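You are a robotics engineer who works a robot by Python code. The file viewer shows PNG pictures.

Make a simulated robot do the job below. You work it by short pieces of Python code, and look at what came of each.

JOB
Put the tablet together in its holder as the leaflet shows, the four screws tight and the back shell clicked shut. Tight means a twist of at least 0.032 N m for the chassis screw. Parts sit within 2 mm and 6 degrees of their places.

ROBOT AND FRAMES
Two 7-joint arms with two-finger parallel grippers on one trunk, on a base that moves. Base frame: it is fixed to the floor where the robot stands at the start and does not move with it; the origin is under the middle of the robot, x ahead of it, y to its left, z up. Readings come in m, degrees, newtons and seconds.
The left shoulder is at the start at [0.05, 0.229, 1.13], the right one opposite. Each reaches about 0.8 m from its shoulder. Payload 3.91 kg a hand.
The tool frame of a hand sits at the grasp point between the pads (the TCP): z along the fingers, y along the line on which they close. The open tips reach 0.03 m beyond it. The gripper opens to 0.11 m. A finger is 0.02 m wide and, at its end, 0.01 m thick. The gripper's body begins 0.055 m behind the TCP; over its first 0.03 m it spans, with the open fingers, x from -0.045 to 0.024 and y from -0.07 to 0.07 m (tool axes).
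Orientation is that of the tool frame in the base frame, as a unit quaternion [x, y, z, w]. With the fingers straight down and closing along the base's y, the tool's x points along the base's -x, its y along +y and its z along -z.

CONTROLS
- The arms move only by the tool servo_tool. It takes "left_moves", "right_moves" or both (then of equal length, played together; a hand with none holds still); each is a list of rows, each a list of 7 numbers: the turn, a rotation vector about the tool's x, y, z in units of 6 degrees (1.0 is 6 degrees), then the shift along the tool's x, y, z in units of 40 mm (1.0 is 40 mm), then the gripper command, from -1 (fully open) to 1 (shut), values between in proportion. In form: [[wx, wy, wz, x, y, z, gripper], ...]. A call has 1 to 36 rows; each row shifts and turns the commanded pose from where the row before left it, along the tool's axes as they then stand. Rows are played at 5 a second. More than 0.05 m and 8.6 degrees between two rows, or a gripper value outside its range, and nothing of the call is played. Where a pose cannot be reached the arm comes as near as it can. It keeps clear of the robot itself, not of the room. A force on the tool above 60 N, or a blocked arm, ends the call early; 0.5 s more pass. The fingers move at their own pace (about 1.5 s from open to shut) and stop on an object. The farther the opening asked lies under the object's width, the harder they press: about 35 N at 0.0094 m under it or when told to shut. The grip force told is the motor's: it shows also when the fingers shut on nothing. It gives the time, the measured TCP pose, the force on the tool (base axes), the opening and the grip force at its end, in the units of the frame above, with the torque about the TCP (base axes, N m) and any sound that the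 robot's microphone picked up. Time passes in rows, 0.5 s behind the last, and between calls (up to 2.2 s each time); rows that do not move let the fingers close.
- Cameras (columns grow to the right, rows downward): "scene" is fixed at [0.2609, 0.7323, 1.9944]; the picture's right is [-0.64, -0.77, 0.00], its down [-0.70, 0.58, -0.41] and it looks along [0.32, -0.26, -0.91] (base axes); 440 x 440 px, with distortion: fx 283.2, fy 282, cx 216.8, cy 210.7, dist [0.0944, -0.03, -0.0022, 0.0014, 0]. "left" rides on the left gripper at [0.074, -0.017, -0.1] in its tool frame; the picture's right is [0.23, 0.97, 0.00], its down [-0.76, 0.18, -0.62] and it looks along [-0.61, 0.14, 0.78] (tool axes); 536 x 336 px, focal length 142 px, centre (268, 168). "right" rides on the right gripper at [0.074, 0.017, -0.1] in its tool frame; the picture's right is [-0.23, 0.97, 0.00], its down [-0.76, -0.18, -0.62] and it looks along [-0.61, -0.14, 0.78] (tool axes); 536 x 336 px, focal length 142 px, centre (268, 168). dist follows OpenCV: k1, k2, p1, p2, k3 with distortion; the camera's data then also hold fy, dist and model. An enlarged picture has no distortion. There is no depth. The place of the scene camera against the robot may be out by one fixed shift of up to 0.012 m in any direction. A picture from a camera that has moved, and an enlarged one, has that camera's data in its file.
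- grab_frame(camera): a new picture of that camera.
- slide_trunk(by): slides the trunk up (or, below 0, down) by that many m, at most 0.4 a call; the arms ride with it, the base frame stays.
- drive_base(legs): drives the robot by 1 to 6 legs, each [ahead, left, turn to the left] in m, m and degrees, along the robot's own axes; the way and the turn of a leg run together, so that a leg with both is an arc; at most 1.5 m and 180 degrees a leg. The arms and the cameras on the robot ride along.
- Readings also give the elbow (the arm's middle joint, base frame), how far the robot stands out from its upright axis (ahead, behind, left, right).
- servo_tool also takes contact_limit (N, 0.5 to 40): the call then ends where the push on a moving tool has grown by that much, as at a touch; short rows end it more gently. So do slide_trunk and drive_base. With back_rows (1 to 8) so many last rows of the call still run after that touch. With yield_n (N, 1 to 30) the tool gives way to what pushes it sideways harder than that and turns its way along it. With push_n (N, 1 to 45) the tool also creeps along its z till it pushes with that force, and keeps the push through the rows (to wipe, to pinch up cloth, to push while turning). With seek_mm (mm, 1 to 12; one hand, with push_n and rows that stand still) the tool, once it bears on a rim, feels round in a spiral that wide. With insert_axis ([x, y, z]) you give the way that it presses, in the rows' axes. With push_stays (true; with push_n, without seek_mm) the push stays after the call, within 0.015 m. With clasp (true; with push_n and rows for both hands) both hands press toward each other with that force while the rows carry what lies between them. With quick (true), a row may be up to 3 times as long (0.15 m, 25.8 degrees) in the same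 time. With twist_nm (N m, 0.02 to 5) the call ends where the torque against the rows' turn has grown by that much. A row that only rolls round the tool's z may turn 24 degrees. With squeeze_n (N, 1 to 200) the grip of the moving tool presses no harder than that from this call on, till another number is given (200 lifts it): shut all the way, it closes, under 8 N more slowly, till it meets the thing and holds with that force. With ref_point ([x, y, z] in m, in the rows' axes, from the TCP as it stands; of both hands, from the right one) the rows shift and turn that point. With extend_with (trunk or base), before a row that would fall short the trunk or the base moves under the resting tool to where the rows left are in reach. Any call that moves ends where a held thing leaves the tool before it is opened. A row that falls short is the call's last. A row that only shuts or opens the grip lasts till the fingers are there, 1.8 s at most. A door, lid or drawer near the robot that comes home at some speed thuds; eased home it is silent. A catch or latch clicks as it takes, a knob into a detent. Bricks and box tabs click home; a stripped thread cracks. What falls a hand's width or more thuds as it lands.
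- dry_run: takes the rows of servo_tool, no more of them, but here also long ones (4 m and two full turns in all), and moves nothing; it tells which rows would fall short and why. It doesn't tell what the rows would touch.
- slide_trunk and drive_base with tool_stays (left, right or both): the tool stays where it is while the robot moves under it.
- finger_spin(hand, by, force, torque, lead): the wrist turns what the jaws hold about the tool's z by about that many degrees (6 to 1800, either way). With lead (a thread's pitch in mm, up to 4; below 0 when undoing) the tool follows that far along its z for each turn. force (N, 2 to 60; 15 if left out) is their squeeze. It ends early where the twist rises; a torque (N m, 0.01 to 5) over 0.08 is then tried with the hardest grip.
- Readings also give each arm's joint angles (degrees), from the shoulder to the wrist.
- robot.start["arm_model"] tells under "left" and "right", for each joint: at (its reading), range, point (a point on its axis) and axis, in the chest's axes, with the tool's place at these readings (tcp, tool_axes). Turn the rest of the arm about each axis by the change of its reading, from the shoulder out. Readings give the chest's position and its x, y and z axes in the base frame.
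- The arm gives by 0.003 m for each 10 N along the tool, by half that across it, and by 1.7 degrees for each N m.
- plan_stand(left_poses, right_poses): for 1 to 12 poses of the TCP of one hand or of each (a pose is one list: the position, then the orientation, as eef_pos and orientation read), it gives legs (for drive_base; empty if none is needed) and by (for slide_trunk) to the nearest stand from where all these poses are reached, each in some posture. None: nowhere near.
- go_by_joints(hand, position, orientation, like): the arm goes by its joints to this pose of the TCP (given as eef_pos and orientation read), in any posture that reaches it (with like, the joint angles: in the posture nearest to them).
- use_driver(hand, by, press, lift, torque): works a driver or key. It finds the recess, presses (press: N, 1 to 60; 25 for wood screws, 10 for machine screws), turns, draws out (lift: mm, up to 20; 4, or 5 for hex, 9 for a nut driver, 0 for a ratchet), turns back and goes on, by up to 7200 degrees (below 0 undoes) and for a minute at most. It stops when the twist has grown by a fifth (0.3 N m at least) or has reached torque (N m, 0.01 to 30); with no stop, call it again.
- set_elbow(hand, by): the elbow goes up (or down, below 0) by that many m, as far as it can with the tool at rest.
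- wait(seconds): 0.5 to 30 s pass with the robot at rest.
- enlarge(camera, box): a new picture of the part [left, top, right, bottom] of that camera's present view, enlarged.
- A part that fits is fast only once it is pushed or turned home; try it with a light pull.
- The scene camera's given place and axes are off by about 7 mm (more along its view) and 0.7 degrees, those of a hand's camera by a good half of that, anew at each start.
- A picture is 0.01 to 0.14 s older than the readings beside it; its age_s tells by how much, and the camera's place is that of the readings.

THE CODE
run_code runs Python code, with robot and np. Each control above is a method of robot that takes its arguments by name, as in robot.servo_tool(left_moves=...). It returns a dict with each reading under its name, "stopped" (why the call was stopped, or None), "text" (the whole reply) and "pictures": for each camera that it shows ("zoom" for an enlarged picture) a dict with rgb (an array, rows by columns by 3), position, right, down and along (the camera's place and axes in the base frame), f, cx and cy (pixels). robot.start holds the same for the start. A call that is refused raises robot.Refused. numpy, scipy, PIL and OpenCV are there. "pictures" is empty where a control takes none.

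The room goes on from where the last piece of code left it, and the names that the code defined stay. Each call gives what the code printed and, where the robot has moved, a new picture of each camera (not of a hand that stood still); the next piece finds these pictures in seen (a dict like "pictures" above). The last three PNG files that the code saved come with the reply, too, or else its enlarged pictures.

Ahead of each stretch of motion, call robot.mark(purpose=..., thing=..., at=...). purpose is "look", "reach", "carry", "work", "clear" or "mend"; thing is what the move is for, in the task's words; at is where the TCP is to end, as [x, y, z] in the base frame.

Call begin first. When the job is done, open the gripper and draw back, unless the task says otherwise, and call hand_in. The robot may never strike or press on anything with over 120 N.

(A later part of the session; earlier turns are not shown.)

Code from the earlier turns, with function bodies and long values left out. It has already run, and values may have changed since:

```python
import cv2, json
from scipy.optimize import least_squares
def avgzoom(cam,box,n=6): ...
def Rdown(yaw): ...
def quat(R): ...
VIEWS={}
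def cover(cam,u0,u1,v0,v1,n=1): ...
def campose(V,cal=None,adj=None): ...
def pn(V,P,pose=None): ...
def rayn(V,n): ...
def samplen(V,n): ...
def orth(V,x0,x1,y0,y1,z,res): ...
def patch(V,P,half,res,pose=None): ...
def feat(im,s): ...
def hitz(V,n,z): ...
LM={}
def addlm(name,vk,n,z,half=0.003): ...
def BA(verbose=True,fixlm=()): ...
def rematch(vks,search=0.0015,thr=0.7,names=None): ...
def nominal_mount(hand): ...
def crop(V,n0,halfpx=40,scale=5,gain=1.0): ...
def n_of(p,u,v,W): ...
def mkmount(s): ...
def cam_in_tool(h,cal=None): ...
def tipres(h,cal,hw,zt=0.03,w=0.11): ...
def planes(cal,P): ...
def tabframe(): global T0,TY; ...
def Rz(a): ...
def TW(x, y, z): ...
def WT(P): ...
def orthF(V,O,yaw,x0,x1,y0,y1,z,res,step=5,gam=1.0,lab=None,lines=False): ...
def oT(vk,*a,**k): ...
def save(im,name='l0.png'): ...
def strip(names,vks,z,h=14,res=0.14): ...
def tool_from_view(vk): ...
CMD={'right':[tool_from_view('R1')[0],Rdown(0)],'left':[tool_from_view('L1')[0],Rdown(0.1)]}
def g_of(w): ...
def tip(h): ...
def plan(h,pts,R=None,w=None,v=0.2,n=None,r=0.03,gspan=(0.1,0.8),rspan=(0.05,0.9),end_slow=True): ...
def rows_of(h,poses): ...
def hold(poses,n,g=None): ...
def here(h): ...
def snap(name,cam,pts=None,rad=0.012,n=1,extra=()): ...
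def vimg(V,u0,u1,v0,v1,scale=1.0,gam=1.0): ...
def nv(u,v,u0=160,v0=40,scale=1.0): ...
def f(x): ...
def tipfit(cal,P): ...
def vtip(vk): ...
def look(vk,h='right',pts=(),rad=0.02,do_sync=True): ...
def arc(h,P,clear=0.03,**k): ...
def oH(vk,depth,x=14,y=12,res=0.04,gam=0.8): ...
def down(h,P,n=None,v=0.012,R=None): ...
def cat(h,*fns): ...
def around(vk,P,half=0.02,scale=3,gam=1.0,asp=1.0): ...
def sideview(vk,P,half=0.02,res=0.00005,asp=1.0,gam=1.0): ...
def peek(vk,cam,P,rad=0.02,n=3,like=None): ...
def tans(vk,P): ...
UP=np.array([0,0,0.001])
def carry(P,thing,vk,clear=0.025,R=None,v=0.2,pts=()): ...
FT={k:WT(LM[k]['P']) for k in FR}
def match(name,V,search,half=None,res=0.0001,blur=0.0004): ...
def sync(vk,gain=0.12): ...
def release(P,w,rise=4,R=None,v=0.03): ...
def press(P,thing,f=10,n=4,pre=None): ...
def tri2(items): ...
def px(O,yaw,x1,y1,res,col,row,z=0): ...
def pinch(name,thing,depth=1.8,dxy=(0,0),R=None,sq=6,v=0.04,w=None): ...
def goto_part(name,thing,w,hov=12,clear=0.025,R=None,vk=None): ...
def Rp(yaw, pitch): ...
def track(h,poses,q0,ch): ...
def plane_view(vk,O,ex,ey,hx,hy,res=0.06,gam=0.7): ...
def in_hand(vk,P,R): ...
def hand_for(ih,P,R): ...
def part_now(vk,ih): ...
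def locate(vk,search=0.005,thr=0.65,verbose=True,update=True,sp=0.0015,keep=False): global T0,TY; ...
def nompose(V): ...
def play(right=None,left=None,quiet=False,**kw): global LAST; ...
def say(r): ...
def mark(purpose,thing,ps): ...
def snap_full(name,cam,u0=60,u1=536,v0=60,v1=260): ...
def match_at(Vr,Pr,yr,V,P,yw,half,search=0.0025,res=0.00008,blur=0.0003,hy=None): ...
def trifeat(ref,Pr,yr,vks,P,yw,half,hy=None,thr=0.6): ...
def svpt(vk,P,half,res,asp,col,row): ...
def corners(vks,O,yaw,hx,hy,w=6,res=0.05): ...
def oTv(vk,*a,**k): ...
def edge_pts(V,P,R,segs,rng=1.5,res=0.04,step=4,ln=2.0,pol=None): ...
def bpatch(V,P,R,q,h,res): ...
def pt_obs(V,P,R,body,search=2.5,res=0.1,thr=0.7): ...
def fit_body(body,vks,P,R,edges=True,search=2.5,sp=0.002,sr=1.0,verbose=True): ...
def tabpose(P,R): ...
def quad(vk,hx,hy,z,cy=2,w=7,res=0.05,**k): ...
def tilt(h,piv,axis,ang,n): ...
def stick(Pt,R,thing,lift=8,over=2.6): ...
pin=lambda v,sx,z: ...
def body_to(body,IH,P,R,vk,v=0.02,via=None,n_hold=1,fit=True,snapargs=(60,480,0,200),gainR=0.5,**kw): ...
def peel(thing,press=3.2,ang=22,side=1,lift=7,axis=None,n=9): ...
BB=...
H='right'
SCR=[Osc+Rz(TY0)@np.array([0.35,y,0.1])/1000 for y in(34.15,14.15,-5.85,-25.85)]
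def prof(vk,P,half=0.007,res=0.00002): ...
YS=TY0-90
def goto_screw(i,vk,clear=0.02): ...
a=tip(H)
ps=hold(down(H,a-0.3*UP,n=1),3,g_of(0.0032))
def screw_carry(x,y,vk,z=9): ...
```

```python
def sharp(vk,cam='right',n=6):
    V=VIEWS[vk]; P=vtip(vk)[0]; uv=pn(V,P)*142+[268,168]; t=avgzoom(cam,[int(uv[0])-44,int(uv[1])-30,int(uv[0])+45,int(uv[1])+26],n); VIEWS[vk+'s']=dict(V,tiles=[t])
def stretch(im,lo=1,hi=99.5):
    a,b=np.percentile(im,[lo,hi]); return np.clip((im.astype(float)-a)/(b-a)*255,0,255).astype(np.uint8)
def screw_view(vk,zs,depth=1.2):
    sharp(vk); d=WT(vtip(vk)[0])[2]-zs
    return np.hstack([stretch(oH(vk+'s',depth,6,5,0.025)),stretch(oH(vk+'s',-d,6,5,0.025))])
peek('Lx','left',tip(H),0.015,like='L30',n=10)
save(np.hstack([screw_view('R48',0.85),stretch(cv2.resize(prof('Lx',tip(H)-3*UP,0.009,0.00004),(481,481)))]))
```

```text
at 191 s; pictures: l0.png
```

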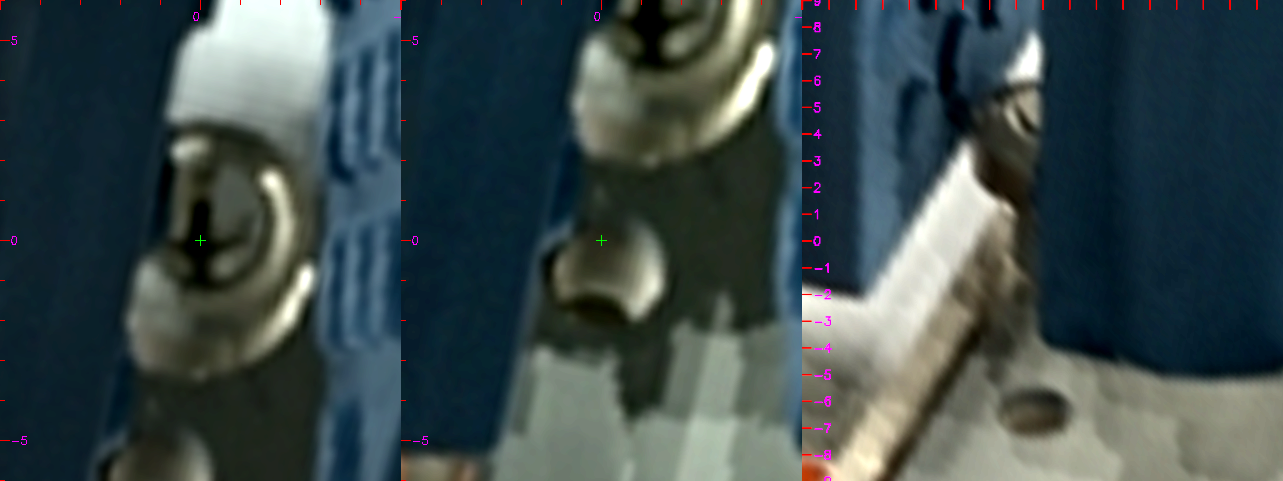

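```python
def add_frame_lm(k,x,y,z,hf,ref,vs):
    P,e,v=trifeat(ref,TW(x,y,z),TY,vs,TW(x,y,z),TY,hf)
    print(k,WT(P).round(2),e,end=' | ')
    if len(v)>=2 and max(e)<0.35: LM[k]=dict(ref=ref,n=pn(VIEWS[ref],TW(x,y,z)),P=P,half=hf,sd=0); FT[k]=WT(P)
for k,(x,y,z,hf) in {'bI':(21.5,5,4.3,.004),'bY':(20,-22,4.3,.004),'bA':(5.5,-58,4.3,.004),'bV':(5.5,-33,4.3,.004),'bC1':(-26,-36,4.3,.003),'bC2':(-26,9,4.3,.003)}.items(): add_frame_lm(k,x,y,z,hf,'R48',['R48','R44','R43','L29','R45'])
for k,(x,y,z,hf) in {'q1':(45,52,1.9,.004),'q2':(45,67,1.9,.004),'q3':(22,59,1.9,.004),'q4':(8,49,2,.004),'q5':(-26,48,1.9,.004),'q6':(-46,63,2,.004),'q7':(-44,50,1.9,.004),'q8':(-5,60,2,.004)}.items(): add_frame_lm(k,x,y,z,hf,'R44',['R48','R44','L30','Lx'])
for k in('o2','o3','o4','o5','o6','o7','o8','fnotch','railS'): LM[k]['gone']=True
t0=tip(H).copy(); locate('R48'); sync('R48',0)
def hand_delta(dx,dy,dz=0):
    R=CMD[H][1]; return (-R[:,0]*dx+R[:,1]*dy)/1000+dz*UP
HOLE=tip(H)+hand_delta(-0.8,-0.05); print('hole',WT(HOLE))
def screw_to(HOLE,off,z,vk,n=None,v=0.012,**kw):
    Pt=HOLE-hand_delta(*off); Pt[2]=T0[2]+z/1000
    ps=hold(plan(H,[Pt],v=v,n=n),2); r=play(ps,**kw)
    snap_full(vk,H,20,536,0,200); locate(vk); sync(vk,0.0)
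    e=(tip(H)+hand_delta(*off)-HOLE); print(' screw-hole (hand axes)',round(-e@CMD[H][1][:,0]*1000,2),round(e@CMD[H][1][:,1]*1000,2),'z',WT(tip(H))[2].round(2)); return r
r=screw_to(HOLE,(0.3,-0.1),5.5,'R49')
peek('Lx','left',tip(H),0.015,like='L30',n=6)
save(np.hstack([screw_view('R49',0.85),stretch(cv2.resize(prof('Lx',tip(H)-3*UP,0.009,0.00004),(481,481)))]))
```

```text
bI [21.13  4.92  3.26] [0.0, 0.02, 0.01] | bY [ 19.67 -22.22   3.49] [0.01, 0.02, 0.02] | bA [  5.49 -57.94   4.29] [0.07, 0.04, 0.05, 0.1, 0.04] | bV [  5.1  -33.25   3.49] [0.02, 0.01, 0.02] | bC1 [-25.91 -35.77   4.31] [0.14, 0.06, 0.05, 0.05] | bC2 [-25.84   9.28   4.36] [0.2, 0.08, 0.07, 0.06] | q1 [nan nan nan] [] | q2 [nan nan nan] [] | q3 [nan nan nan] [] | q4 [ 7.48 49.03  0.98] [0.05, 0.05] | q5 [-26.66  48.04   1.08] [0.06, 0.06] | q6 [-47.24  63.21   0.61] [0.08, 0.08] | q7 [-45.24  50.11   0.53] [0.08, 0.08] | q8 [nan nan nan] [] | R48 15 lm med 0.37 bad [] adj [-0.06  0.1   0.01] [ 0.5  2.  -0.3] frame 12 [-0.03 -0.02] 0.06 updated
sync right [-0.05  0.04 -0.05] [ 0.04 -0.07 -0.04]
hole [ 54.79459499 -59.60976522   9.72840521]
right t 192.4 tip [619.8 169.7 816.6] read-cmd [-0.1  0.1 -0.8] [0.1 0.  0. ] F [0.1, 0.0, 0.0] T [0.02, -0.01, 0.02] w 0.0054 gf 5.6
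R49 15 lm med 0.38 bad [] adj [-0.12  0.09 -0.01] [ 1.   1.8 -0.5] frame 12 [-0.03  0.06] 0.05 updated
sync right [ 0.11  0.06 -0.66] [ 0.06 -0.03  0.02]
 screw-hole (hand axes) -0.07 0.11 z 4.84
at 192 s; pictures: scene, right, l0.png
```

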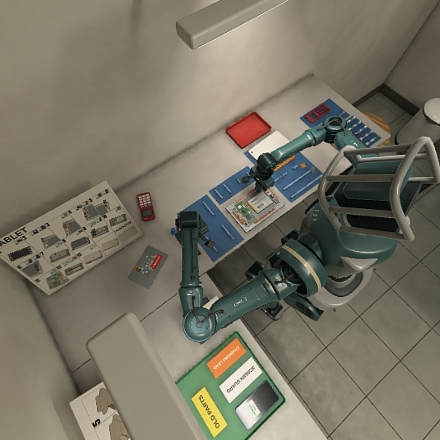

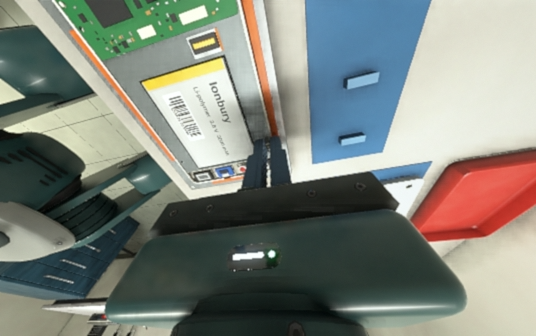

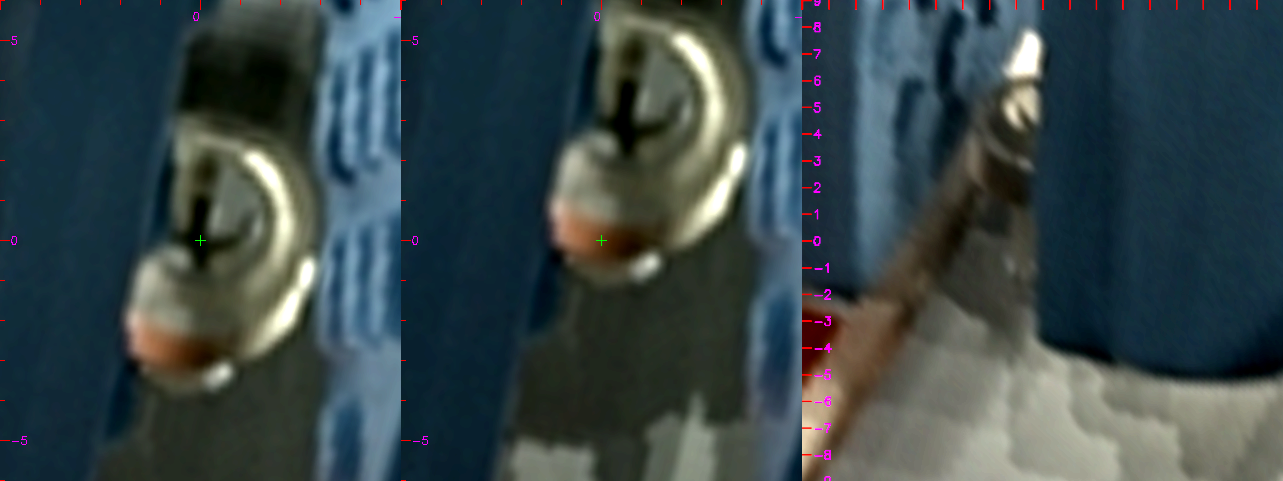

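```python
for k in('q4','q5','q6','q7','bI','bY','bV'): del LM[k]; del FT[k]
r=screw_to(HOLE+hand_delta(0.15,0),(0.3,-0.1),3.1,'R50',n=3)
peek('Lx','left',tip(H),0.015,like='L30',n=6)
save(np.hstack([screw_view('R50',0.85),stretch(cv2.resize(prof('Lx',tip(H)-3*UP,0.009,0.00004),(481,481)))]))
```

```text
right t 193.5 tip [619.8 169.6 814.2] read-cmd [-0.9 -1.1  0.1] [ 0.1  0.  -0. ] F [-1.4, 0.3, -1.0] T [-0.02, 0.0, 0.01] w 0.0053 gf 6.1
R50 8 lm med 0.35 bad [] adj [0.04 0.07 0.04] [ 1.1  2.1 -0.4] frame 5 [ 0.   -0.09] 0.03 updated
sync right [ 0.03  0.06 -0.13] [ 0.13  0.1  -0.07]
 screw-hole (hand axes) -0.06 0.03 z 2.97
at 194 s; pictures: scene, l0.png
```

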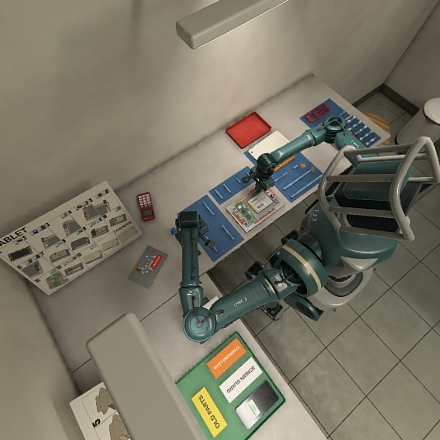

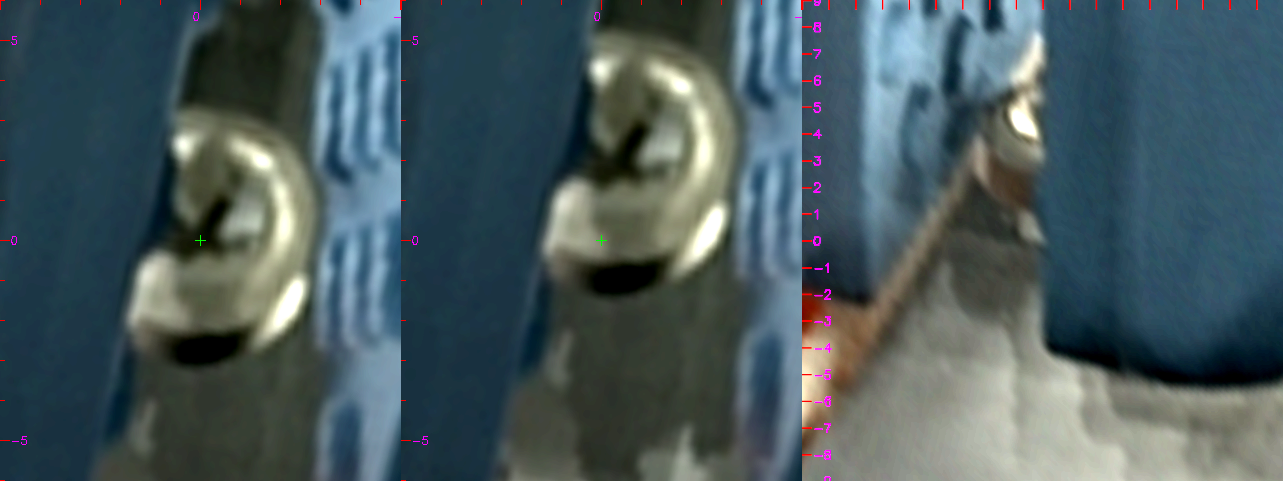

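```python
a=tip(H); ps=cat(H,lambda:hold(here(H),2,g_of(0.011))[1:],lambda:plan(H,[a+6*UP],n=2)); mark('clear','screw (step 10)',ps); r=play(ps)
snap_full('R51',H,20,536,0,200); locate('R51'); sync('R51',0.1); sharp('R51')
peek('Lx','left',TW(54.7,-60,2),0.015,like='L30',n=6)
save(np.hstack([stretch(oTv('R51s',48.7,60.7,-66,-54,4.2,0.025,step=2)),stretch(cv2.resize(prof('Lx',TW(54.8,-59.8,0.85),0.009,0.00004),(481,481)))]))
```

```text
right t 196.0 tip [619.9 169.6 820.1] read-cmd [-1.1  0.2  0.5] [ 0.2 -0.1 -0.2] F [-0.3, 0.4, 0.0] T [-0.01, 0.01, 0.02] w 0.0162 gf 0.1
R51 7 lm med 0.83 bad [] adj [0.01 0.1  0.01] [ 1.3  2.8 -0.2] frame 4 [-0.98  0.41] -0.15 updated
sync right [ 0.19 -0.52  0.42] [ 0.14  0.09 -0.32]
at 196 s; pictures: scene, right, l0.png
```

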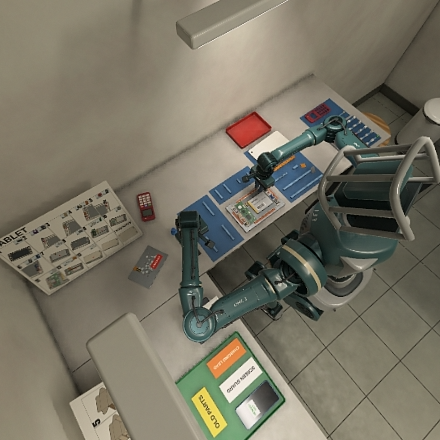

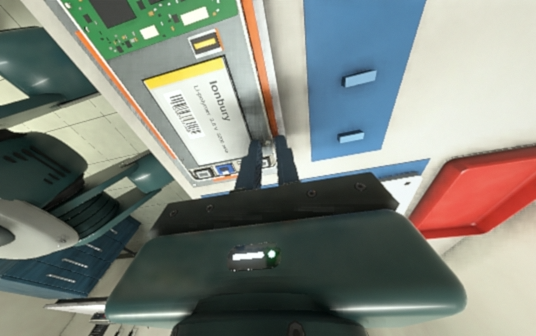

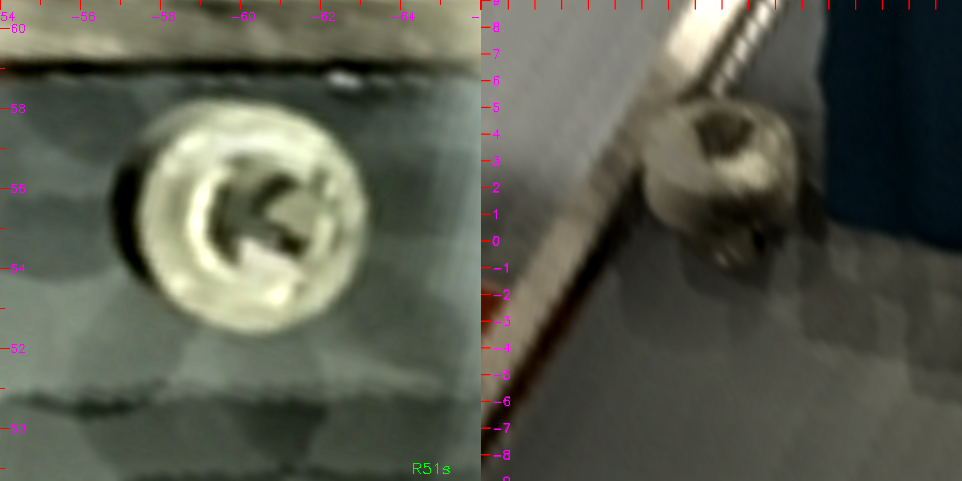

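```python
print(r['text'][-400:])
rd=robot.wait(seconds=0.5); print(rd['right_width'],rd['right_grasp_force'])
for k in('bA','bC1','bC2'): LM[k]['gone']=True
snap_full('L31','left',0,400,0,190); locate('L31',sp=0.001)
peek('Sx','scene',TW(0,0,2),n=4)
Pq,Rq_=fit_body(BB,['L31','R51'],TW(0,-25,4.3),Rz(TY),edges=False,sr=0.5); print('battery',tabpose(Pq,Rq_))
save(oT('R51',-66,66,-100,60,2,0.2,step=10))
```

```text
angles: [79.2, 23.1, -92.5, 102.3, -101.2, 85.4, -6.5]
right_elbow: [0.5468, -0.1219, 1.0737]
right joints allow a turn about the tool's z of: [180.0, -160.0]
trunk travel left (down, up): [-0.348, 0.155]
robot x, y, heading: [0.2096, 0.2095, 0.0]
stands out: [0.467, 0.295, 0.595, 0.386]
chest position: [0.2092, 0.2108, 1.1281]
chest axes: [[1.0, -0.0007, 0.0], [0.0007, 1.0, 0.0], [0.0, 0.0, 1.0]]
0.0116 0.1
L31 13 lm med 0.63 bad [] adj [ 0.04  0.04 -0.08] [-0.1 -1.   0.1] frame 4 [ 0.56 -0.11] -0.21 updated
fit [(5, 0), (7, 0)] med 1.19 moved [-0.31  0.56 -0.19] [-0.26  0.24 -0.13] sd [0.03 0.05 0.1 ] [0.15 0.27 0.08]
battery (array([ -0.35, -24.46,   4.11]), array([-0.27,  0.22, -0.13]))
at 197 s; pictures: scene, right, l0.png
```

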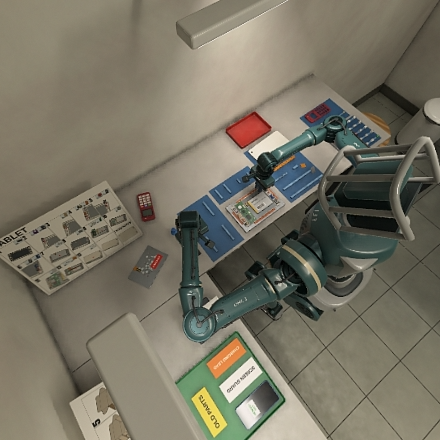

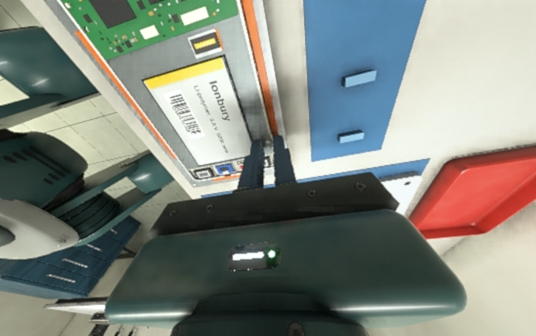

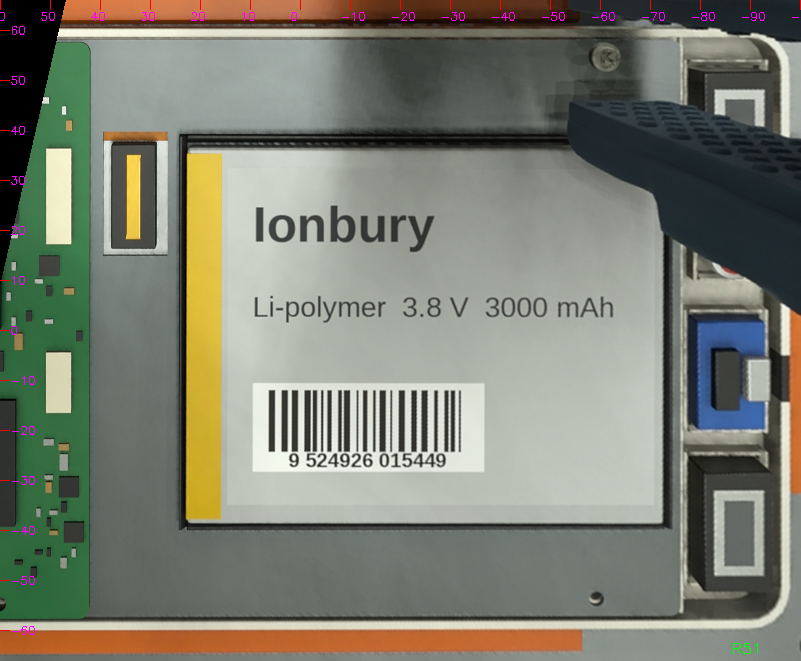

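```python
def fetch_screw(i,tag):
    goto_screw(i,tag+'a',clear=0.012)
    m=match_at(VIEWS['R45'],SCR[0],YS,VIEWS[tag+'a'],SCR[i],YS,0.0035); off=(m[0]-SCR[i]) if m else np.zeros(3); print(' screw seen off',(off*1000).round(2),m and round(m[1],2))
    ps=hold(plan(H,[SCR[i]+off*(np.linalg.norm(off)<0.001)-1.4*UP],R=Rdown(YS),v=0.02),1); mark('reach','screw (step 10)',ps); r=play(ps,quiet=True)
    snap_full(tag+'b',H,20,536,0,200); locate(tag+'b',update=False,verbose=False); sync(tag+'b',0.1); e=(tip(H)-SCR[i])@Rz(YS)*1000; print(' at head',e.round(2))
    dz=np.clip(-1.35-e[2],-1,1)
    ps=hold(down(H,tip(H)+dz*UP,n=1),3,g_of(0.0032)); r=play(ps,squeeze_n=12)
    assert 0.0045<r['right_width']<0.006
fetch_screw(1,'R52')
screw_carry(-54.65,-59.8,'R53',z=8.5)
save(screw_view('R53',0.85))
```

```text
right t 198.1 tip [602.2  47.1 815.1] read-cmd [-1.9  0.5  1.2] [ 0.   0.2 -0.2] F [-0.6, 0.8, -0.7] T [0.05, 0.0, -0.04] w 0.0125 gf 0.0
R52a 9 lm med 0.68 bad [] adj [-0.02  0.    0.06] [ 0.6  1.7 -0.3] frame 3 [ 0.04 -0.01] -0.06 
sync right [-0.89  1.03 -0.74] [-0.16  0.14 -0.23]
 screw seen off [ 0.12 -0.08  0.  ] 0.79
sync right [ 0.5  -0.19  0.41] [-0.21  0.14 -0.25]
 at head [ 0.23  0.64 -0.99]
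right t 200.4 tip [602.8  46.8 807.8] read-cmd [-0.9 -0.5 -0.1] [ 0. -0.  0.] F [-0.3, 0.8, -0.6] T [0.01, 0.03, -0.01] w 0.0053 gf 7.7
right t 203.2 tip [509.7 176.2 819.6] read-cmd [-1.4 -1.4  0.2] [-0.  -0.   0.2] F [1.0, -1.0, 0.5] T [0.01, 0.01, -0.02] w 0.0053 gf 7.5
R53 6 lm med 0.72 bad ['mM4'] adj [ 0.01  0.04 -0.04] [ 2.  -0.  -0.6] frame 3 [ 0.   -0.11] -0.03 
sync right [-0.01 -0.58 -0.14] [-0.08  0.17  0.15]
[-54.62416283 -60.37947731   8.3558259 ]
at 203 s; pictures: scene, right, l0.png
```

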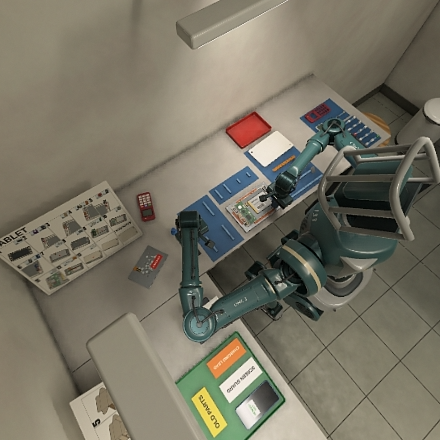

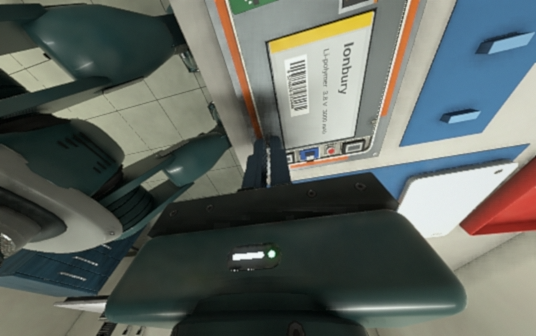

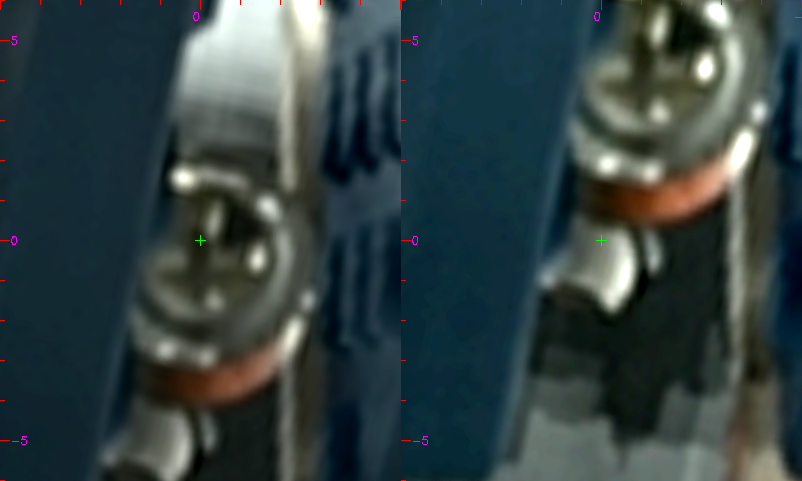

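```python
def screw_to(HOLE,off,z,vk,n=None,v=0.012,**kw):
    Pt=HOLE-hand_delta(*off); Pt[2]=T0[2]+z/1000
    ps=hold(plan(H,[Pt],v=v,n=n),2); r=play(ps,**kw)
    snap_full(vk,H,20,536,0,200); locate(vk,update=False); sync(vk,0.0)
    e=(tip(H)+hand_delta(*off)-HOLE); print(' screw-hole (hand axes)',round(-e@CMD[H][1][:,0]*1000,2),round(e@CMD[H][1][:,1]*1000,2),'z',WT(tip(H))[2].round(2)); return r
HOLE=tip(H)+hand_delta(-0.25,0.12); OFF=(-0.5,-0.1)
r=screw_to(HOLE,OFF,5.3,'R54')
save(screw_view('R54',0.85))
```

```text
right t 204.1 tip [509.9 175.4 816.4] read-cmd [-0.5 -0.2  0.6] [ 0.  -0.   0.1] F [-0.6, 0.3, 0.6] T [0.04, 0.0, -0.01] w 0.0053 gf 8.2
R54 6 lm med 0.73 bad ['mM4'] adj [0.01 0.07 0.04] [1.6 0.8 0.9] frame 3 [ 0.08 -0.05] -0.06 
sync right [0.19 0.06 0.21] [0.01 0.06 0.11]
 screw-hole (hand axes) -0.07 0.19 z 5.51
at 204 s; pictures: scene, l0.png
```

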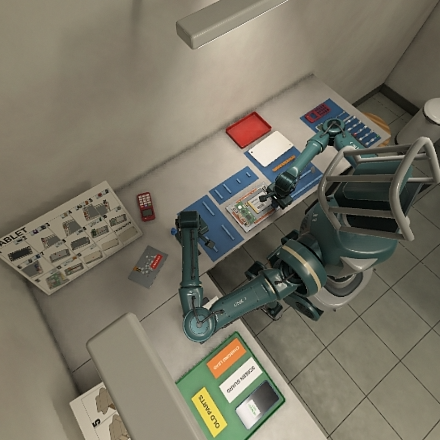

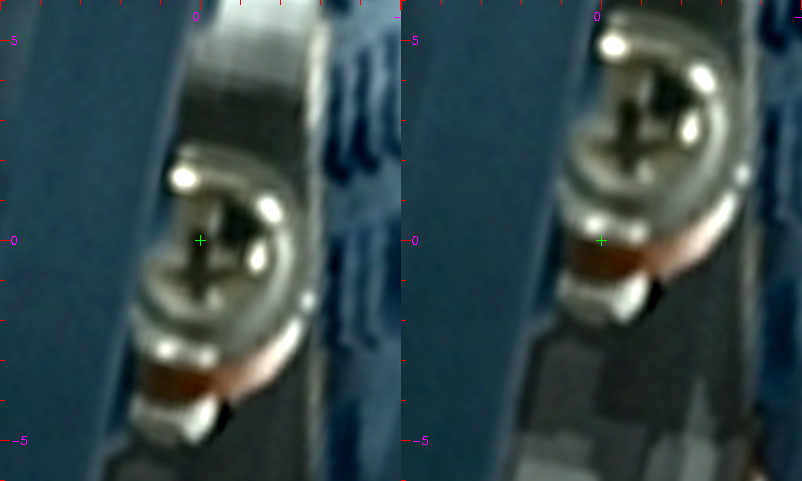

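```python
HOLE=tip(H)+hand_delta(-0.5,-0.2); OFF=(-0.35,-0.1)
r=screw_to(HOLE,OFF,3.15,'R55',n=3)
save(screw_view('R55',0.85))
```

```text
right t 205.2 tip [510.  175.6 814.3] read-cmd [-1.2  0.5  0.3] [ 0.  -0.   0.1] F [0.4, -0.5, 0.1] T [0.01, -0.01, -0.02] w 0.0053 gf 7.6
R55 6 lm med 0.72 bad ['mM4'] adj [0.04 0.1  0.06] [ 1.6  1.2 -0.6] frame 3 [0.07 0.02] -0.05 
sync right [ 0.18 -0.06 -0.09] [-0.07  0.08  0.1 ]
 screw-hole (hand axes) 0.04 0.18 z 3.06
at 205 s; pictures: scene, l0.png
```

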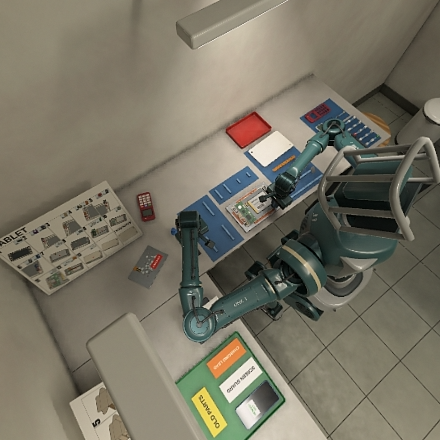

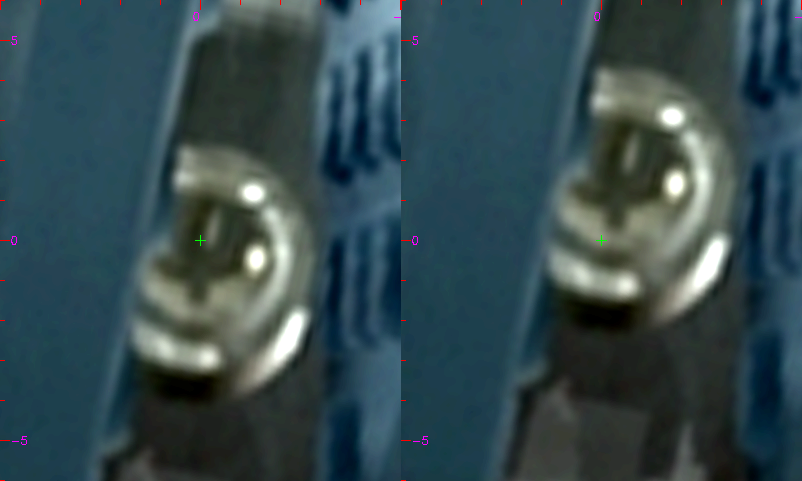

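```python
def screw_release(vk,x,y):
    a=tip(H); ps=cat(H,lambda:hold(here(H),1,g_of(0.0088))[1:],lambda:plan(H,[a+6*UP],n=2)); mark('clear','screw (step 10)',ps); r=play(ps)
    snap_full(vk,H,20,536,0,200); locate(vk,update=False); sync(vk,0.1); sharp(vk)
    peek('Lx','left',TW(x,y,2),0.015,like='L31',n=6)
    save(np.hstack([stretch(oTv(vk+'s',x-6,x+6,y-6,y+6,4.2,0.025,step=2)),stretch(cv2.resize(prof('Lx',TW(x,y,0.85),0.009,0.00004),(481,481)))]))
screw_release('R56',-54.65,-60.1)
```

```text
right t 206.2 tip [510.2 175.5 820.2] read-cmd [-2.2 -0.5  1.3] [ 0.  -0.   0.1] F [-0.1, 0.6, -0.3] T [-0.01, 0.02, 0.0] w 0.0082 gf 0.0
R56 5 lm med 0.49 bad ['mM4'] adj [ 0.02 -0.01 -0.01] [0.1 1.7 0.2] frame 2 [ 0.54 -0.01] 0.17 
sync right [-0.53  0.1  -0.05] [-0.2   0.19  0.11]
code114:5: RuntimeWarning: divide by zero encountered in divide
  a,b=np.percentile(im,[lo,hi]); return np.clip((im.astype(float)-a)/(b-a)*255,0,255).astype(np.uint8)
code114:5: RuntimeWarning: invalid value encountered in divide
  a,b=np.percentile(im,[lo,hi]); return np.clip((im.astype(float)-a)/(b-a)*255,0,255).astype(np.uint8)
code114:5: RuntimeWarning: invalid value encountered in cast
  a,b=np.percentile(im,[lo,hi]); return np.clip((im.astype(float)-a)/(b-a)*255,0,255).astype(np.uint8)
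at 206 s; pictures: scene, right, l0.png
```

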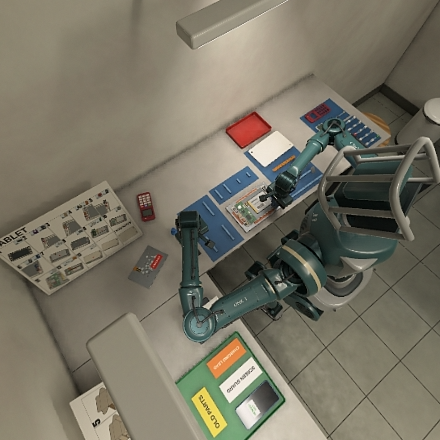

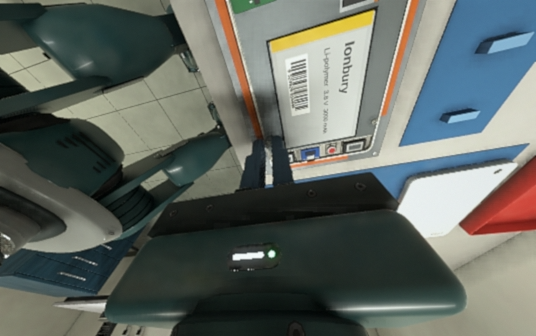

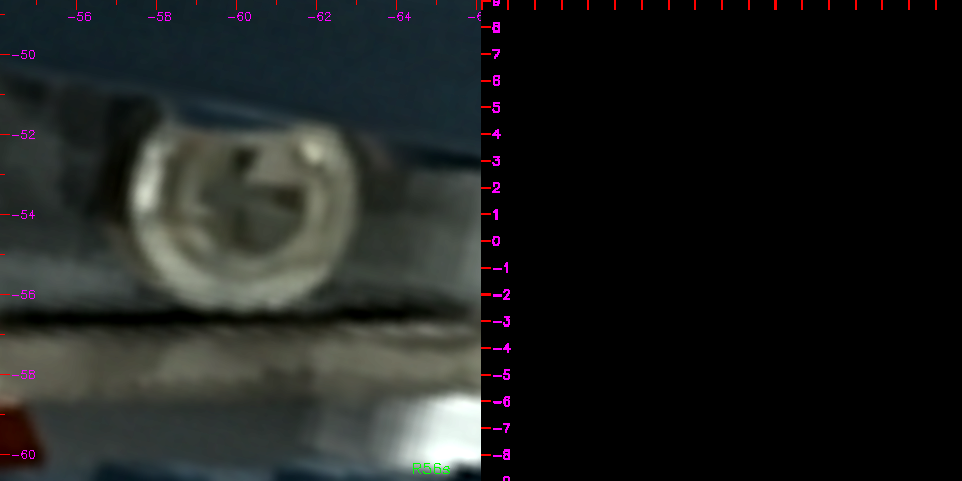

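```python
def refit_frame(vks,search=0.003):
    global T0,TY
    for it in range(2):
        ob=[]
        for vk in vks:
            for k in FT:
                if LM[k].get('gone'): continue
                m=match(k,VIEWS[vk],search if it==0 else 0.001)
                if m and m[1]>0.7: ob.append((vk,k,m[2]))
        A=np.array([LM[k]['P'] for v,k,q in ob]); B=np.array([q for v,k,q in ob])
        s=least_squares(lambda a:(((A-T0)@Rz(a[2]).T+T0+[a[0]/1000,a[1]/1000,0]-B)[:,:2]*1000).ravel(),np.zeros(3),loss='soft_l1',f_scale=0.15)
        T0=T0+[s.x[0]/1000,s.x[1]/1000,0]; TY+=s.x[2]
        for k in FT: LM[k]['P']=TW(*FT[k])
        print('frame',len(ob),s.x.round(2),'rms',np.sqrt(np.mean(s.fun**2)).round(2))
    print(T0*1000,TY)
def scene_view(vk,boxes=([218,170,290,242],),n=5):
    VIEWS[vk]=dict(cam='scene',tiles=[avgzoom('scene',b,n) for b in boxes]); return VIEWS[vk]
def fetch_screw(i,tag,depth=1.35,between=None):
    goto_screw(i,tag+'a',clear=0.012)
    if between: between()
    m=match_at(VIEWS['R45'],SCR[0],YS,VIEWS[tag+'a'],SCR[i],YS,0.0035); off=(m[0]-SCR[i]) if m else np.zeros(3); print(' screw seen off',(off*1000).round(2),m and round(m[1],2))
    ps=hold(plan(H,[SCR[i]+off*(np.linalg.norm(off)<0.001)-depth*UP],R=Rdown(YS),v=0.02),1); mark('reach','screw (step 10)',ps); r=play(ps,quiet=True)
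    snap_full(tag+'b',H,20,536,0,200); locate(tag+'b',update=False,verbose=False); sync(tag+'b',0.1); e=(tip(H)-SCR[i])@Rz(YS)*1000; print(' at head',e.round(2))
    dz=np.clip(-depth-e[2],-1,1)
    ps=hold(down(H,tip(H)+dz*UP,n=1),3,g_of(0.0032)); r=play(ps,squeeze_n=12)
    assert 0.0045<r['right_width']<0.006
def fr():
    scene_view('S1'); snap_full('L32','left',0,400,0,190)['adj']=VIEWS['L31']['adj']; refit_frame(['S1','L32']); save(oT('S1',-66,66,-104,108,3,0.2,step=10),'l1.png')
fetch_screw(2,'R57',1.1,fr)
screw_carry(54.65,60.3,'R58',z=9.3)
save(screw_view('R58',1.7,1.0))
```

```text
right t 208.1 tip [601.   27.1 815.1] read-cmd [-1.2  0.4 -0.5] [0.1 0.1 0.1] F [-1.3, 0.2, 0.3] T [0.02, 0.01, -0.01] w 0.0131 gf 0.0
R57a 5 lm med 0.38 bad [] adj [ 0.05 -0.05  0.02] [ 0.2  1.6 -0.2] frame 1 [0.2  0.12] 0.04 
sync right [0.82 0.43 0.33] [-0.08  0.05  0.05]
frame 10 [ 0.45 -0.02  0.13] rms 0.15
frame 10 [-0.    0.01  0.  ] rms 0.16
[568.51197238 232.4134447  811.10203976] -3.5183929824809512
 screw seen off [ 0.15 -0.18  0.  ] 0.85
too few landmarks 2
sync right [-0.37 -1.84 -1.02] [-0.2   0.07  0.01]
 at head [ 2.02 -0.1  -2.12]
right t 210.8 tip [600.8  25.1 808. ] read-cmd [-1.   2.   0.6] [ 0.1 -0.1  0. ] F [0.7, 0.0, -0.7] T [0.0, 0.01, 0.02] w 0.0053 gf 5.7
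right t 211.8 tip [626.8 289.2 820.4] read-cmd [ -27.4 -262.3   -8.9] [ 0.1 -0.1  0. ] F [-0.2, -0.5, 0.2] T [0.01, 0.0, 0.0] w 0.0036 gf 0.1
>> stopped in row 3 (right hand): the held thing left the tool; the commanded pose is now the measured one
R58 5 lm med 0.47 bad [] adj [ 0.01 -0.06 -0.01] [ 0.6  0.4 -0.2] frame 1 [-0.15  0.14] -0.06 
sync right [ -26.66 -262.29   -8.46] [ 0.04 -0.08  0.06]
[  44.13170797 -203.13123259    0.84261551]
at 212 s; pictures: scene, right, l1.png, l0.png
```

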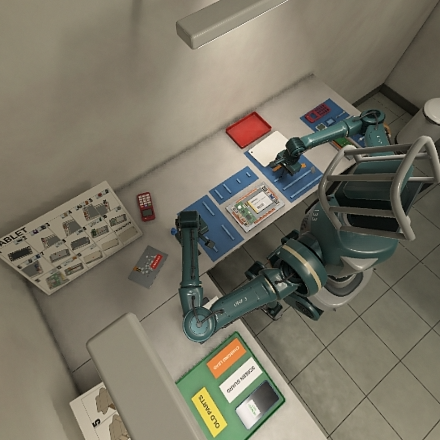

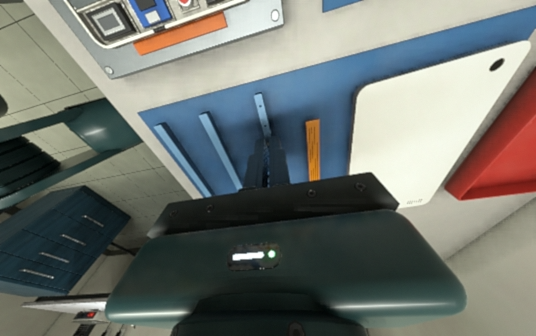

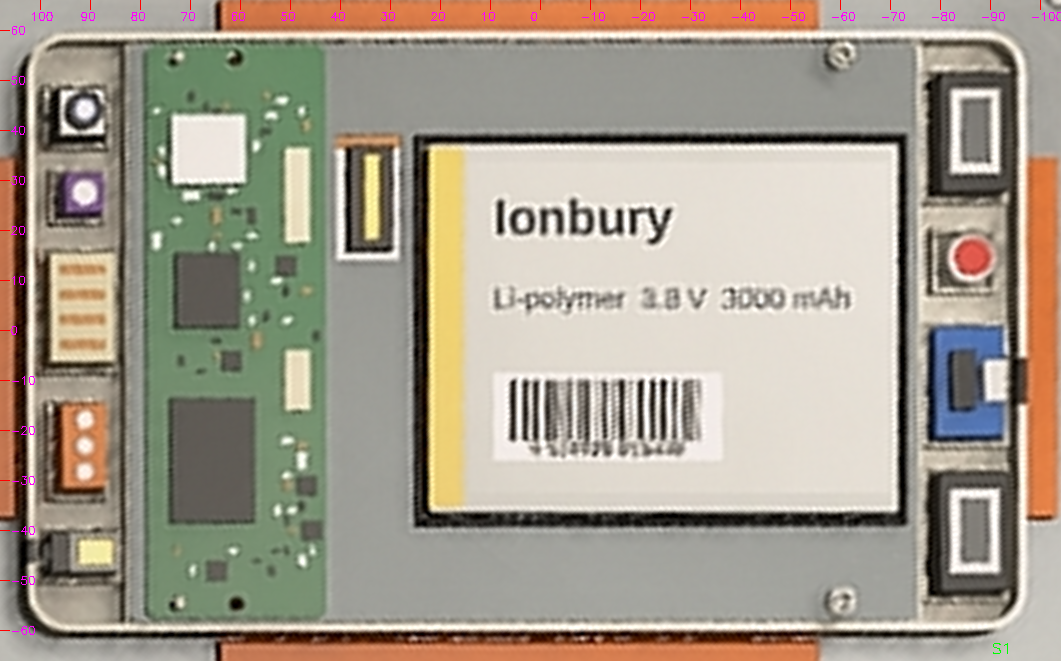

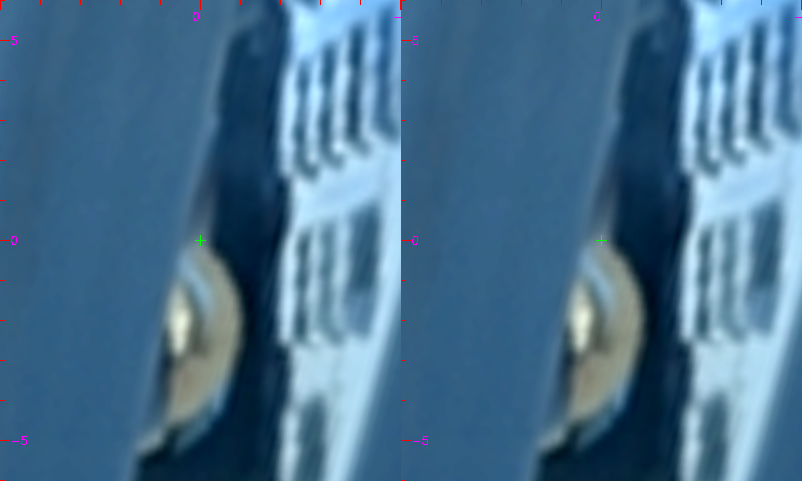

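```python
print({k:(np.round(np.array(v['P'])*1000,1).tolist() if isinstance(v,dict) and 'P' in v else type(v), v.get('gone') if isinstance(v,dict) else None) for k,v in LM.items()})
```

```text
sv (p, name)
zoom (cam, box)
ray (p, u, v)
hit (p, u, v, z)
proj (p, X)
Z (cam, box, name, size=1100)
least_squares (fun, x0, jac='2-point', bounds=(-inf, inf), method='trf', ftol=1e-08, xtol=1e-08, gtol=1e-08, x_scale=None, loss='linear', f_scale=1.0, diff_step=None, tr_solver=None, tr_options=None, jac_sparsity=None, max_nfev=None, verbose=0, args=(), kwargs=None, callback=None, workers=None)
tri (obs)
o (p, u, v)
ortho (tiles, x0, x1, y0, y1, z, res=0.0005)
grid (im, x0, x1, y0, y1, res, step=0.02, tick=True)
avgzoom (cam, box, n=6)
show (p, name, size=1100)
dirv (p, u, v)
nrm (d)
leaf (a0, a1, b0, b1, W=1500, asp=0.92)
Rq (q)
Rdown (yaw)
quat (R)
fk (hand, q, full=False)
ik (hand, P, R, q0)
cover (cam, u0, u1, v0, v1, n=1)
nompose (V)
campose (V, cal=None, adj=None)
pn (V, P, pose=None)
rayn (V, n)
samplen (V, n)
orth (V, x0, x1, y0, y1, z, res)
patch (V, P, half, res, pose=None)
feat (im, s)
hitz (V, n, z)
addlm (name, vk, n, z, half=0.003)
match (name, V, search, half=None, res=0.0001, blur=0.0004)
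BA (verbose=True, fixlm=())
rematch (vks, search=0.0015, thr=0.7, names=None)
nominal_mount (hand)
crop (V, n0, halfpx=40, scale=5, gain=1.0)
n_of (p, u, v, W)
mkmount (s)
cam_in_tool (h, cal=None)
tipres (h, cal, hw, zt=0.03, w=0.11)
planes (cal, P)
tabframe ()
Rz (a)
TW (x, y, z)
WT (P)
orthF (V, O, yaw, x0, x1, y0, y1, z, res, step=5, gam=1.0, lab=None, lines=False)
oT (vk, *a, **k)
save (im, name='l0.png')
strip (names, vks, z, h=14, res=0.14)
tool_from_view (vk)
g_of (w)
tip (h)
plan (h, pts, R=None, w=None, v=0.2, n=None, r=0.03, gspan=(0.1, 0.8), rspan=(0.05, 0.9), end_slow=True)
rows_of (h, poses)
hold (poses, n, g=None)
here (h)
play (right=None, left=None, quiet=False, **kw)
snap (name, cam, pts=None, rad=0.012, n=1, extra=())
vimg (V, u0, u1, v0, v1, scale=1.0, gam=1.0)
nv (u, v, u0=160, v0=40, scale=1.0)
f (x)
tipfit (cal, P)
vtip (vk)
sync (vk, gain=0.12)
locate (vk, search=0.005, thr=0.65, verbose=True, update=True, sp=0.0015, keep=False)
look (vk, h='right', pts=(), rad=0.02, do_sync=True)
arc (h, P, clear=0.03, **k)
oH (vk, depth, x=14, y=12, res=0.04, gam=0.8)
down (h, P, n=None, v=0.012, R=None)
cat (h, *fns)
around (vk, P, half=0.02, scale=3, gam=1.0, asp=1.0)
sideview (vk, P, half=0.02, res=5e-05, asp=1.0, gam=1.0)
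peek (vk, cam, P, rad=0.02, n=3, like=None)
tans (vk, P)
goto_part (name, thing, w, hov=12, clear=0.025, R=None, vk=None)
pinch (name, thing, depth=1.8, dxy=(0, 0), R=None, sq=6, v=0.04, w=None)
carry (P, thing, vk, clear=0.025, R=None, v=0.2, pts=())
release (P, w, rise=4, R=None, v=0.03)
press (P, thing, f=10, n=4, pre=None)
tri2 (items)
px (O, yaw, x1, y1, res, col, row, z=0)
Rp (yaw, pitch)
track (h, poses, q0, ch)
plane_view (vk, O, ex, ey, hx, hy, res=0.06, gam=0.7)
in_hand (vk, P, R)
hand_for (ih, P, R)
part_now (vk, ih)
say (r)
mark (purpose, thing, ps)
snap_full (name, cam, u0=60, u1=536, v0=60, v1=260)
match_at (Vr, Pr, yr, V, P, yw, half, search=0.0025, res=8e-05, blur=0.0003, hy=None)
trifeat (ref, Pr, yr, vks, P, yw, half, hy=None, thr=0.6)
svpt (vk, P, half, res, asp, col, row)
corners (vks, O, yaw, hx, hy, w=6, res=0.05)
oTv (vk, *a, **k)
edge_pts (V, P, R, segs, rng=1.5, res=0.04, step=4, ln=2.0, pol=None)
bpatch (V, P, R, q, h, res)
pt_obs (V, P, R, body, search=2.5, res=0.1, thr=0.7)
fit_body (body, vks, P, R, edges=True, search=2.5, sp=0.002, sr=1.0, verbose=True)
tabpose (P, R)
quad (vk, hx, hy, z, cy=2, w=7, res=0.05, **k)
tilt (h, piv, axis, ang, n)
stick (Pt, R, thing, lift=8, over=2.6)
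pin (v, sx, z)
body_to (body, IH, P, R, vk, v=0.02, via=None, n_hold=1, fit=True, snapargs=(60, 480, 0, 200), gainR=0.5, **kw)
peel (thing, press=3.2, ang=22, side=1, lift=7, axis=None, n=9)
prof (vk, P, half=0.007, res=2e-05)
goto_screw (i, vk, clear=0.02)
screw_carry (x, y, vk, z=9)
sharp (vk, cam='right', n=6)
stretch (im, lo=1, hi=99.5)
screw_view (vk, zs, depth=1.2)
add_frame_lm (k, x, y, z, hf, ref, vs)
hand_delta (dx, dy, dz=0)
screw_to (HOLE, off, z, vk, n=None, v=0.012, **kw)
screw_release (vk, x, y)
refit_frame (vks, search=0.003)
scene_view (vk, boxes=([218, 170, 290, 242],), n=5)
fr ()
{'mL1': ([774.0, 533.0, 795.8], None), 'mL2': ([763.1, 362.9, 795.5], None), 'mL3': ([495.0, 549.4, 795.6], None), 'mL4': ([484.9, 379.9, 795.6], None), 'mM2': ([756.0, 107.8, 795.7], None), 'mM3': ([681.1, 352.6, 795.4], None), 'mM4': ([666.7, 113.9, 795.7], None), 'hFL': ([626.9, 289.0, 811.1], True), 'hFR': ([619.4, 169.2, 811.0], True), 'hNL': ([517.6, 295.7, 811.2], True), 'hNR': ([510.1, 175.7, 811.2], True), 'sFL': ([619.3, 307.2, 807.7], True), 'sFR': ([611.0, 155.7, 807.8], True), 'sNL': ([527.1, 312.9, 807.8], True), 'sNR': ([517.9, 161.3, 807.9], True), 'bFL': ([645.1, 340.2, 807.2], None), 'bFR': ([632.0, 120.4, 806.7], None), 'bNL': ([505.2, 348.7, 807.1], None), 'bNR': ([491.6, 129.1, 806.8], None), 'o1': ([639.8, 289.4, 809.3], None), 'o2': ([632.6, 170.7, 809.2], True), 'o3': ([504.3, 298.9, 807.9], True), 'o4': ([497.3, 178.7, 806.8], True), 'o5': ([610.7, 340.3, 809.3], True), 'o6': ([539.6, 344.6, 808.0], True), 'o7': ([597.8, 124.5, 809.2], True), 'o8': ([525.9, 128.4, 807.0], True), 'c1': ([743.2, 518.3, 807.4], True), 'c2': ([742.6, 506.5, 807.4], True), 'c3': ([734.9, 386.4, 807.4], True), 'c4': ([634.2, 525.5, 807.4], True), 'c5': ([633.5, 513.2, 807.4],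 True), 'c6': ([625.8, 393.2, 807.3], True), 'd1': ([549.4, 460.8, 810.1], True), 'd2': ([545.5, 398.1, 810.0], True), 'd3': ([524.8, 462.3, 810.0], True), 'd4': ([521.0, 399.7, 810.1], True), 'p1': ([711.1, 224.9, 807.4], True), 'p2': ([699.4, 225.4, 807.5], True), 'p3': ([692.6, 132.0, 808.1], True), 'f1': ([656.1, 38.5, 806.6], None), 'f2': ([647.5, -101.0, 806.9], None), 'g1': ([592.5, -91.8, 798.3], None), 'g2': ([582.8, -111.1, 798.6], None), 'g3': ([565.3, -102.5, 798.4], None), 'g4': ([575.1, -84.0, 797.6], None), 'motor': ([544.7, 61.0, 811.6], None), 'purple': ([542.9, 1.2, 811.9], True), 'card1': ([485.5, 64.4, 812.0], True), 'card4': ([500.4, 63.3, 812.1], True), 'jackp': ([487.9, -22.8, 810.5], True), 'spkA': ([539.2, -73.6, 812.4], True), 'orange': ([611.1, -16.2, 802.1], True), 'railB': ([550.5, 75.5, 806.1], None), 'railA': ([498.5, 78.8, 806.1], None), 'railS': ([608.0, 76.9, 806.3], True), 'fcard': ([578.8, 323.2, 813.4], None), 'forange': ([550.5, 324.8, 813.5], None), 'fpurple': ([601.8, 321.4, 813.3], None), 'fjack': ([529.9, 323.9, 813.9], None), 'fspkA': ([598.4, 143.3, 813.8], None), 'fspkB': ([528.5, 147.5, 813.9], None), 'fmotor': ([578.3, 144.6, 812.9], None), 'fnotch': ([553.3, 135.3, 812.3], True), 'fnotchL': ([531.0, 336.8, 812.5], None), 'bA': ([570.4, 174.2, 815.4], True), 'bC1': ([540.5, 198.3, 815.4], True), 'bC2': ([543.3, 243.3, 815.5], True)}
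at 212 s; pictures: none, as the robot has not moved
```

```python
print([ (s*1000).round(2) for s in SCR], YS, list(VIEWS)[-25:])
snap_full('R59','right',20,536,0,200); locate('R59',update=False); print((vtip('R59')[0]*1000).round(2),(tip('right')*1000).round(2))
sharp('R59')
im=vimg(VIEWS['R59'],20,536,0,200,0.5)
print(im.shape)
save(im,'l0.png')
save(np.hstack([stretch(around('R59s',SCR[2],0.008,5)),]),'l1.png')
```

```text
[array([603.43,  67.06, 809.1 ]), array([602.21,  47.1 , 809.1 ]), array([600.99,  27.14, 809.1 ]), array([599.77,   7.18, 809.1 ])] -93.5 ['R48', 'R48s', 'R49', 'R49s', 'R50', 'R50s', 'R51', 'R51s', 'L31', 'R52a', 'R52b', 'R53', 'R53s', 'R54', 'R54s', 'R55', 'R55s', 'R56', 'R56s', 'R57a', 'S1', 'L32', 'R57b', 'R58', 'R58s']
R59 5 lm med 0.49 bad [] adj [ 0.01 -0.06 -0.01] [ 0.6  0.4 -0.2] frame 1 [-0.16  0.13] -0.06 
[600.09  26.96 811.94] [600.09  26.96 811.94]
(598, 1544, 3)
at 212 s; pictures: l0.png, l1.png
```

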